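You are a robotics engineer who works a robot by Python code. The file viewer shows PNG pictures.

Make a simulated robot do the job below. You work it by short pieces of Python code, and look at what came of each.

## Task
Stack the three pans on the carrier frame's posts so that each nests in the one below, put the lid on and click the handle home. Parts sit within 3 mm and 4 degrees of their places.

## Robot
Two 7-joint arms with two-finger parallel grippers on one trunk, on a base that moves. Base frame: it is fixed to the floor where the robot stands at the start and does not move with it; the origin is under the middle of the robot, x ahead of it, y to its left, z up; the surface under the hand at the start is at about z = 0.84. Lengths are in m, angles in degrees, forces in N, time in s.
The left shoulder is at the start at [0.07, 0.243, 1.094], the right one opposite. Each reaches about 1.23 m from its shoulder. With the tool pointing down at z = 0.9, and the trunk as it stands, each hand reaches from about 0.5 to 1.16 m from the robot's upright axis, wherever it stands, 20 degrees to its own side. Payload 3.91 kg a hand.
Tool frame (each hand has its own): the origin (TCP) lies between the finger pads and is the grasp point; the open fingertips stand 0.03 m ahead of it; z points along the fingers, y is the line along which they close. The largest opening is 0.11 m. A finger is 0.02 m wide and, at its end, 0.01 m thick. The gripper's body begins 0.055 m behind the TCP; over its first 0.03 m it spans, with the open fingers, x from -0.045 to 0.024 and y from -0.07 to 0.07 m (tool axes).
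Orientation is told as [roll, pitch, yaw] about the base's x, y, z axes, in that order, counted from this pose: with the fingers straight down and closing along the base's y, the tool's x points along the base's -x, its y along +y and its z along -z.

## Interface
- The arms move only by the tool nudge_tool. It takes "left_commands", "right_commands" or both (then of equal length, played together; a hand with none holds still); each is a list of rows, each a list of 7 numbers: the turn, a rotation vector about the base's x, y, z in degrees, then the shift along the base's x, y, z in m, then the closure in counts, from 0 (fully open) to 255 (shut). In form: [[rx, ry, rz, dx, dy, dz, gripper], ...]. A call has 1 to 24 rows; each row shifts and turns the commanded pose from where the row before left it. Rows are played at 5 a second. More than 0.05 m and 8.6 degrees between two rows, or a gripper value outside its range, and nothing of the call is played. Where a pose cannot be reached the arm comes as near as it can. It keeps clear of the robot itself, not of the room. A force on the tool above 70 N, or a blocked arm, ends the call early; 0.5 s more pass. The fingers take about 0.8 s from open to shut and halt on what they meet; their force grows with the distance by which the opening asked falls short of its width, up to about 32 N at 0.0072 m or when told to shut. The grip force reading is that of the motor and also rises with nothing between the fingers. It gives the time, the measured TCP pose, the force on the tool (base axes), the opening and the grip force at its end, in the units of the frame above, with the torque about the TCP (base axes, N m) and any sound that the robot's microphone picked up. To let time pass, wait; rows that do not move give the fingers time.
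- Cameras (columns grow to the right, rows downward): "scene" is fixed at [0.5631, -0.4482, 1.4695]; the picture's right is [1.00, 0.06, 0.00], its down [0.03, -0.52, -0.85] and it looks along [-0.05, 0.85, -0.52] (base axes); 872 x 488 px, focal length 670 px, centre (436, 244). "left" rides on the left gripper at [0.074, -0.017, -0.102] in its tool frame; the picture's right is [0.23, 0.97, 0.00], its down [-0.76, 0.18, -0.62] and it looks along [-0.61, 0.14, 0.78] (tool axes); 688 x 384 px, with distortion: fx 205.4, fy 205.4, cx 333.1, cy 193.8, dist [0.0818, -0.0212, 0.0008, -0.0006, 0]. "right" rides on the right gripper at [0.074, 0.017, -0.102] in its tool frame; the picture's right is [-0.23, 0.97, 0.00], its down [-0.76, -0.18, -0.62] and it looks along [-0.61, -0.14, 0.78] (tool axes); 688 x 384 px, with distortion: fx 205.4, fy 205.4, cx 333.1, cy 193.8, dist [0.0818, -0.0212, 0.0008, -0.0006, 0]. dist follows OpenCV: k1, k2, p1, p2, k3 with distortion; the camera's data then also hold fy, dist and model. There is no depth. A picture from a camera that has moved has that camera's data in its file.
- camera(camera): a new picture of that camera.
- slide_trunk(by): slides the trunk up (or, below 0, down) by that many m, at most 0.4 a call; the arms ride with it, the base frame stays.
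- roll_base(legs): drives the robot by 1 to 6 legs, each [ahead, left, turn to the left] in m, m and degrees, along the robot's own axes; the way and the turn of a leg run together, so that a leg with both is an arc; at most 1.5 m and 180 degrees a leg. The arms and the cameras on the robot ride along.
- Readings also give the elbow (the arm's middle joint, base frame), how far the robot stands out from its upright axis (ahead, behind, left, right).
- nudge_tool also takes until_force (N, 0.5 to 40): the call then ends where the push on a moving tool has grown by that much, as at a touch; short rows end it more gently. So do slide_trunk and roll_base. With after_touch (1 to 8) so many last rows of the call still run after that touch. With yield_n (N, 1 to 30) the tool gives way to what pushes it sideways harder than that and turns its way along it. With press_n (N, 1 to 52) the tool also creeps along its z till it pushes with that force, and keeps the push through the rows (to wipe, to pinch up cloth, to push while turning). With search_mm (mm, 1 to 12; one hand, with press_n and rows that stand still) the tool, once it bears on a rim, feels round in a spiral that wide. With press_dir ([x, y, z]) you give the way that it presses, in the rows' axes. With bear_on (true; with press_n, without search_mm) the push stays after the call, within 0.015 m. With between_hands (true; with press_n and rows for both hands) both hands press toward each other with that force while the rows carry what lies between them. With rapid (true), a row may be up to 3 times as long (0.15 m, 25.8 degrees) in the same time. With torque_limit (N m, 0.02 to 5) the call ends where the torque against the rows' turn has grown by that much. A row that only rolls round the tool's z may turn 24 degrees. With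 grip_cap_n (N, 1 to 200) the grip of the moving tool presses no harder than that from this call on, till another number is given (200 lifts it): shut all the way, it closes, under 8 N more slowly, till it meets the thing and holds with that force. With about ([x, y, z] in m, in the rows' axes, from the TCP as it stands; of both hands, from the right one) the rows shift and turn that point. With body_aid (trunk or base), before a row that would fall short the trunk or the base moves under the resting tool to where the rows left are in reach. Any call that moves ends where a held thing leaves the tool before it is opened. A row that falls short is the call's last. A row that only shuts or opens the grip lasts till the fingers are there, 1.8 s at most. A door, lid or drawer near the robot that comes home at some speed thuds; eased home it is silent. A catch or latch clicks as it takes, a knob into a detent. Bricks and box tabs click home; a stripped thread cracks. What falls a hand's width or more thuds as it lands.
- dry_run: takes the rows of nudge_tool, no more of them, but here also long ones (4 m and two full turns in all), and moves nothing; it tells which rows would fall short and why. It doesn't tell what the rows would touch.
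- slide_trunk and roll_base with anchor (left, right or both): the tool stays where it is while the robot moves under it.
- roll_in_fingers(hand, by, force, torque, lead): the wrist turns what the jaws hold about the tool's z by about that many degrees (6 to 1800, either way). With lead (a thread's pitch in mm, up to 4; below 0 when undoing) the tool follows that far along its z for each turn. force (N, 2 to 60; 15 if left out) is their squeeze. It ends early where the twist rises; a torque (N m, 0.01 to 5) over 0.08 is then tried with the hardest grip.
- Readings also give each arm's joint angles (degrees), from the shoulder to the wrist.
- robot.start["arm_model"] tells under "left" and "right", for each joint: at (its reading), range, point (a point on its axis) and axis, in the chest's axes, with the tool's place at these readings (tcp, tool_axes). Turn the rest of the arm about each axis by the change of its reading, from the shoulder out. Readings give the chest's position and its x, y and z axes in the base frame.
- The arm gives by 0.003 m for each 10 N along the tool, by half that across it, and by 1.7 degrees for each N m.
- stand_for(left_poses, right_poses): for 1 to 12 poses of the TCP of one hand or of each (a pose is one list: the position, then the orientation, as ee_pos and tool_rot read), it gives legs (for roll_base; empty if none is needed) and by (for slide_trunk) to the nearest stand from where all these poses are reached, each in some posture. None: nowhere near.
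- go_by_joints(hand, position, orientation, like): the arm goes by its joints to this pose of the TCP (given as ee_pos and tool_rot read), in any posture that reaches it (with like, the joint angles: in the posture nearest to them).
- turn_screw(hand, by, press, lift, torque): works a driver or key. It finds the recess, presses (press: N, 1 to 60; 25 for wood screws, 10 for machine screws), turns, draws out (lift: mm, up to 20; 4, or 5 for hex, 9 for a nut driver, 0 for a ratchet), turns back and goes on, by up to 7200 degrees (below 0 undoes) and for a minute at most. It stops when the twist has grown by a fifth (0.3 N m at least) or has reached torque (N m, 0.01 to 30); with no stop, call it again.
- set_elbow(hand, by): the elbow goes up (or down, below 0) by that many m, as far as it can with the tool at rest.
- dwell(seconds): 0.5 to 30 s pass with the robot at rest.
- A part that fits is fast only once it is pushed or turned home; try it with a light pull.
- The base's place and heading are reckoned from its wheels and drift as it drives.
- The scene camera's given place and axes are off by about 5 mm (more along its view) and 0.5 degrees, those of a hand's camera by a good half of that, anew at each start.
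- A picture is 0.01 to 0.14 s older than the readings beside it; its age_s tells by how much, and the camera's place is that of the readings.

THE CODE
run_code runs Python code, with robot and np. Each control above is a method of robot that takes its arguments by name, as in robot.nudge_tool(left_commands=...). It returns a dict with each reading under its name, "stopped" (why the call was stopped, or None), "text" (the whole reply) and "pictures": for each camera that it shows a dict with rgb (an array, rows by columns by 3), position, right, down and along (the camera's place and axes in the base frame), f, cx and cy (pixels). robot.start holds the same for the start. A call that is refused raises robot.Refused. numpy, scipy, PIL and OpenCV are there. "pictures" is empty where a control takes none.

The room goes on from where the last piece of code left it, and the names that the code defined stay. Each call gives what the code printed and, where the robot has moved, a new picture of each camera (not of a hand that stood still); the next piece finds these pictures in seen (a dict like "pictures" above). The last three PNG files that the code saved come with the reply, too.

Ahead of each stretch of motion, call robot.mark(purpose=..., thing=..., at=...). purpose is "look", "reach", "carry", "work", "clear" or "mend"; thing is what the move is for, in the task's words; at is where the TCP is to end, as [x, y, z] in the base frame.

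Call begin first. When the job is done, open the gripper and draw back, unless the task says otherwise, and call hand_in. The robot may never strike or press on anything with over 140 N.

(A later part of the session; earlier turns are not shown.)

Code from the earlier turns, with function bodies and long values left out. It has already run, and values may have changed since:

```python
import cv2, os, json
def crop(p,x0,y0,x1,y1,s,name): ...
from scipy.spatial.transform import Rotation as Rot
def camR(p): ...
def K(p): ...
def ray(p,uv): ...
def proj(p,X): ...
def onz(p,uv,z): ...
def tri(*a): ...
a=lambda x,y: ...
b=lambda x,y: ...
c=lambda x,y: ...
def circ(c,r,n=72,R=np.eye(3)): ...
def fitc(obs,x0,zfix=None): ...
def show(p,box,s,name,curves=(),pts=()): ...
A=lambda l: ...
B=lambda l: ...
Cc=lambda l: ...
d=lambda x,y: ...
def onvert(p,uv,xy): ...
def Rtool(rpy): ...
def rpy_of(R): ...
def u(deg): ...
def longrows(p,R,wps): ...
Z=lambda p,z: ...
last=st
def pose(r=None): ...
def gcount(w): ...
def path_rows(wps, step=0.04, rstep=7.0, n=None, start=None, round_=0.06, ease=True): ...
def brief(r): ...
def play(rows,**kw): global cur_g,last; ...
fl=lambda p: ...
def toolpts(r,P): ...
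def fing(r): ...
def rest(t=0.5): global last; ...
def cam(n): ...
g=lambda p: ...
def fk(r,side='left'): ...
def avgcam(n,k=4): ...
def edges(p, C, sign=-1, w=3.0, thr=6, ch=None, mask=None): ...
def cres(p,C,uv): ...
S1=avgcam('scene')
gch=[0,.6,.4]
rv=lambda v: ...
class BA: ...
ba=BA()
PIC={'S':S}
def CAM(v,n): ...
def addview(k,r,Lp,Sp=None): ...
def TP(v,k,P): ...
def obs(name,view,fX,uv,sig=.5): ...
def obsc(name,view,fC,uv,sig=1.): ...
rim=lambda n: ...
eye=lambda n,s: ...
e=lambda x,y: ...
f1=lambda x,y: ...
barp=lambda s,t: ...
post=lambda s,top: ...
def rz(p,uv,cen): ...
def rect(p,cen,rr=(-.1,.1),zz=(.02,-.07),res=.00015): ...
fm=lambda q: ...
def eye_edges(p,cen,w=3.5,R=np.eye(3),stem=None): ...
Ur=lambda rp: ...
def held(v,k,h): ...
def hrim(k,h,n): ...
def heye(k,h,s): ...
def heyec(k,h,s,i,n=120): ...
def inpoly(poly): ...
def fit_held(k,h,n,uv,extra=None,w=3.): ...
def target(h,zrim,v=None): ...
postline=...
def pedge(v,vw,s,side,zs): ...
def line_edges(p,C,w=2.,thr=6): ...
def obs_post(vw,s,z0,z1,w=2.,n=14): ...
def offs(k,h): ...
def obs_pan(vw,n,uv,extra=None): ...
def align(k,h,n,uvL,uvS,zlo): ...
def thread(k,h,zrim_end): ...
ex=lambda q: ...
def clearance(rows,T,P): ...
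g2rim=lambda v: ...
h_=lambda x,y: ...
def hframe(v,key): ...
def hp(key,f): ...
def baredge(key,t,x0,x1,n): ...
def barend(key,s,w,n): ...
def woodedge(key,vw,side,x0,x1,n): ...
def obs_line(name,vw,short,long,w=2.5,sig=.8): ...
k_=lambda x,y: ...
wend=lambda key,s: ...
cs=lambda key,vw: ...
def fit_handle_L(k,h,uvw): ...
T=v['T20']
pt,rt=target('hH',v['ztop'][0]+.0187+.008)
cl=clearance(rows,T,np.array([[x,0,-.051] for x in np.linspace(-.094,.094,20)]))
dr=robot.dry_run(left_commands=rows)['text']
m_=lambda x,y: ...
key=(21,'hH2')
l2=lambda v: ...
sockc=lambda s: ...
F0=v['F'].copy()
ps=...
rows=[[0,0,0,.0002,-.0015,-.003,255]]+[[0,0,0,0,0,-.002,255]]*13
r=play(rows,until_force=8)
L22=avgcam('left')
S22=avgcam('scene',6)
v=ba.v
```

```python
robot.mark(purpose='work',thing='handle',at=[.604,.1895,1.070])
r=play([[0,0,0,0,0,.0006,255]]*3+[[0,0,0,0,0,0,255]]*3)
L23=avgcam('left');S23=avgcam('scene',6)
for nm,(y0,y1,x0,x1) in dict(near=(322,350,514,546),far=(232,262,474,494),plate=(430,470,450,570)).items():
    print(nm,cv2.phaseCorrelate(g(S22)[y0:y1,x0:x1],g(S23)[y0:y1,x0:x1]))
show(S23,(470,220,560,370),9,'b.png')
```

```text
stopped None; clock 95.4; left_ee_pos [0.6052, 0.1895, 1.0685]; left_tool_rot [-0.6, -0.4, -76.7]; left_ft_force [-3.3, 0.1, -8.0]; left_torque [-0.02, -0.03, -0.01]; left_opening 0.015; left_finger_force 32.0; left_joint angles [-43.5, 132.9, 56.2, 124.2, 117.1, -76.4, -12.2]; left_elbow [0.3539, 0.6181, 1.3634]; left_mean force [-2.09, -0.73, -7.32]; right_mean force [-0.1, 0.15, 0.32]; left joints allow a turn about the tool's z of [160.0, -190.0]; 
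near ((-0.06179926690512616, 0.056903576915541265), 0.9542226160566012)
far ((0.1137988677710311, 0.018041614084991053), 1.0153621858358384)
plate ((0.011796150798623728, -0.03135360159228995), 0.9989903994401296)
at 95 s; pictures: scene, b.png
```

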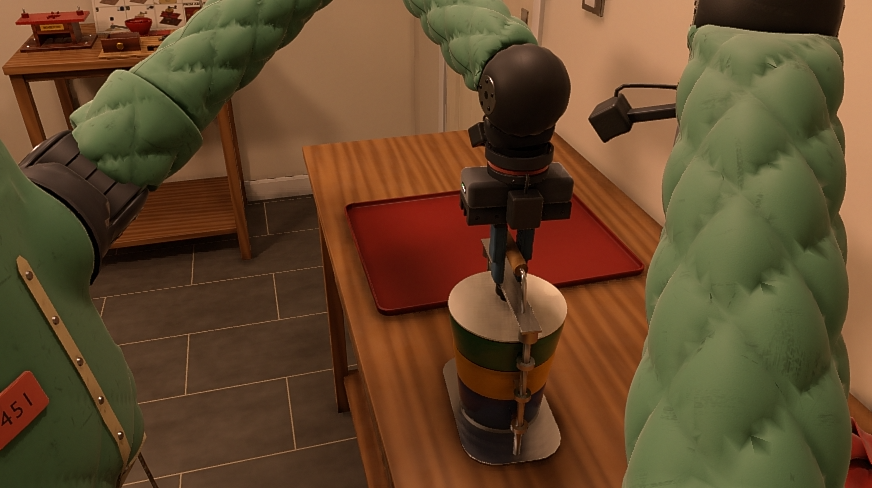

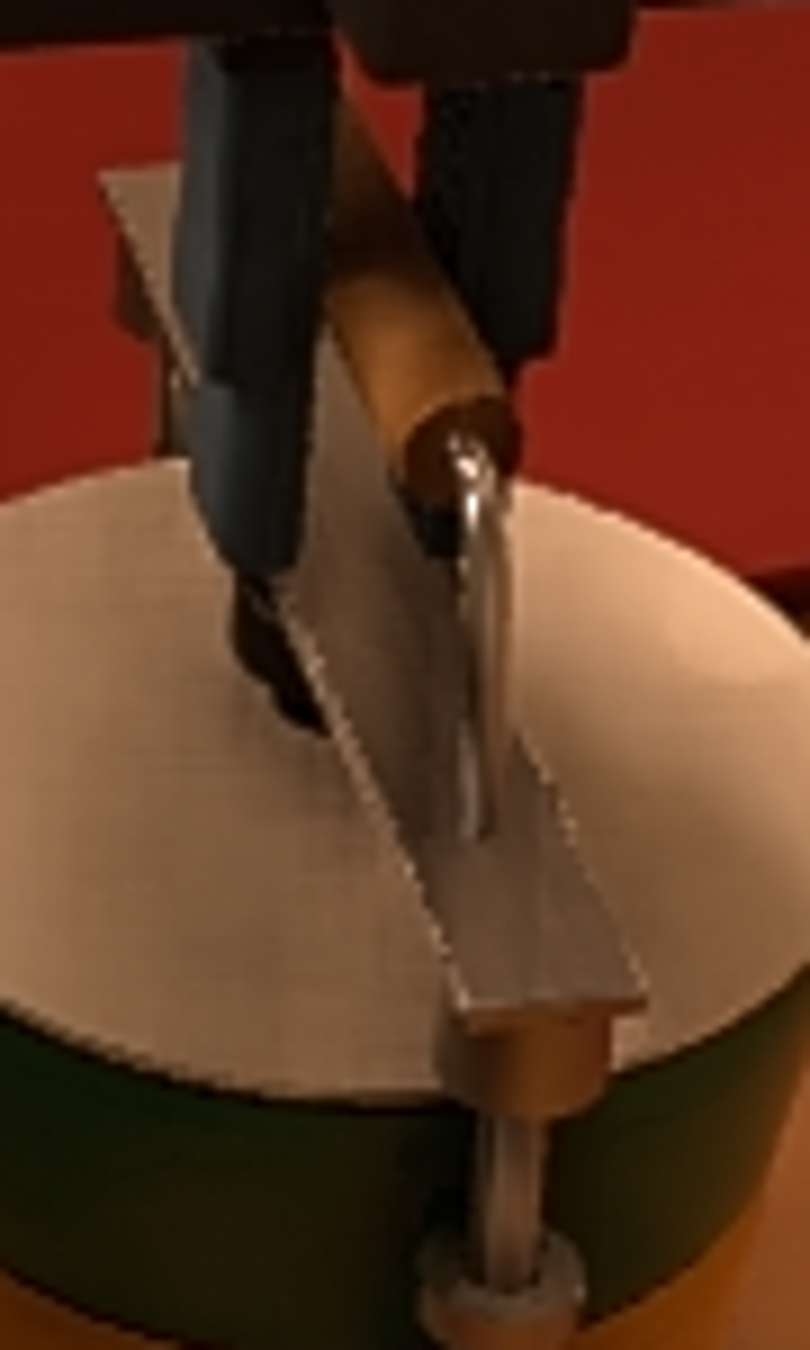

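```python
p,rp=pose();end=np.array([.585,.30,1.20])
robot.mark(purpose='clear',thing='handle',at=fl(end))
r=play([[0,0,0,0,0,-.0015,gcount(.02)],[0,0,0,0,0,0,gcount(.05)]])
p,rp=pose()
rows=path_rows([(Z(p,1.175),rp,gcount(.09)),(end,rp,0)],step=.035,round_=.04)
dr=robot.dry_run(left_commands=rows)['text'];print(dr)
if dr.startswith('every') and r['left_opening']>.04:
    r=play(rows)
S24=avgcam('scene',6);PIC['S24']=S24;v=ba.v
Fz=lambda z:Z(v['F'],z)
barc=[Fz(1.037)+s*v['bar'][0]*u(103.3)+t*v['bar'][1]*u(13.3) for s in np.linspace(-1,1,25) for t in(-1,1)]
show(CAM(v,'S24'),(420,210,600,480),5,'b.png',[barc,circ(Fz(1.004),v['rL'][0])])
print(cv2.phaseCorrelate(g(S1)[440:470,450:570],g(S24)[440:470,450:570]))
```

```text
stopped None; clock 96.5; left_ee_pos [0.6055, 0.1895, 1.0689]; left_tool_rot [-0.8, -0.4, -76.7]; left_ft_force [0.1, 0.2, 0.8]; left_torque [0.02, 0.0, 0.02]; left_opening 0.0498; left_finger_force 0.1; left_joint angles [-43.5, 132.9, 56.2, 124.1, 117.2, -76.4, -12.3]; left_elbow [0.3539, 0.6181, 1.3634]; left joints allow a turn about the tool's z of [160.0, -190.0]; 
every row is in reach
stopped None; clock 98.7; left_ee_pos [0.5841, 0.3005, 1.2004]; left_tool_rot [-0.8, -0.5, -76.8]; left_ft_force [0.5, -0.2, -0.1]; left_torque [-0.01, 0.03, 0.0]; left_opening 0.1077; left_finger_force 0.2; left_joint angles [-32.4, 122.3, 57.6, 119.3, 123.7, -92.8, -22.8]; left_elbow [0.2563, 0.6852, 1.3489]; left joints allow a turn about the tool's z of [150.0, -210.0]; 
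((0.433157792364689, 0.5744895705394306), 0.528527668317159)
at 99 s; pictures: scene, left, b.png
```

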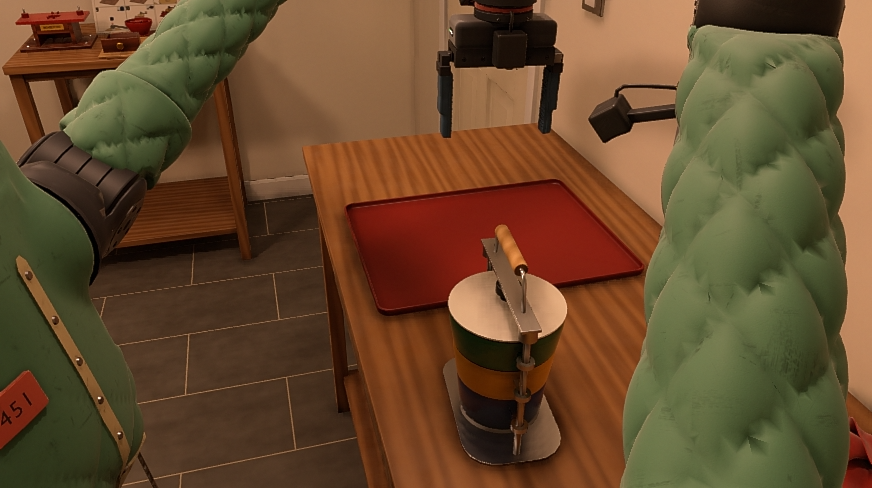

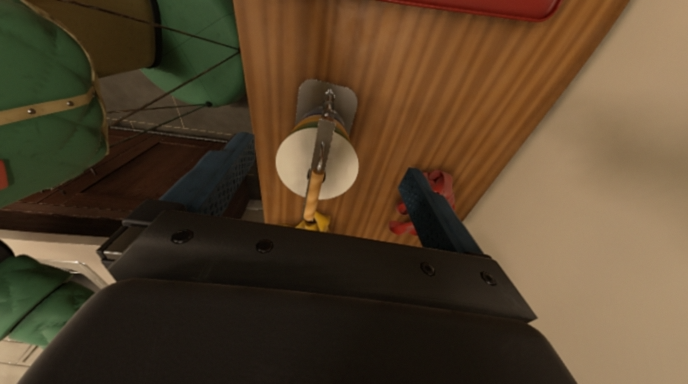

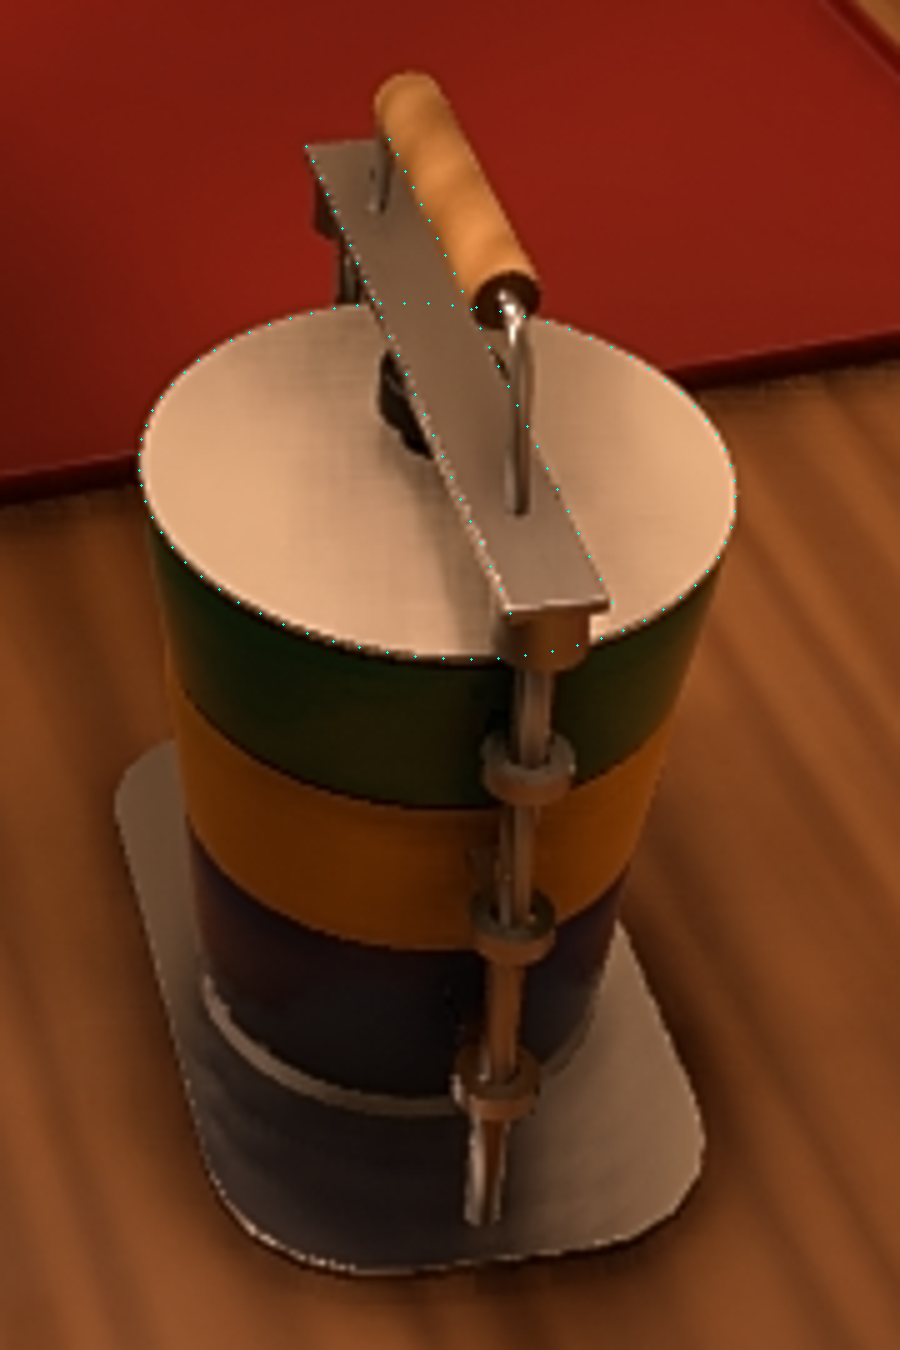

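Request:
hand_in()

```text
Handed in.
```

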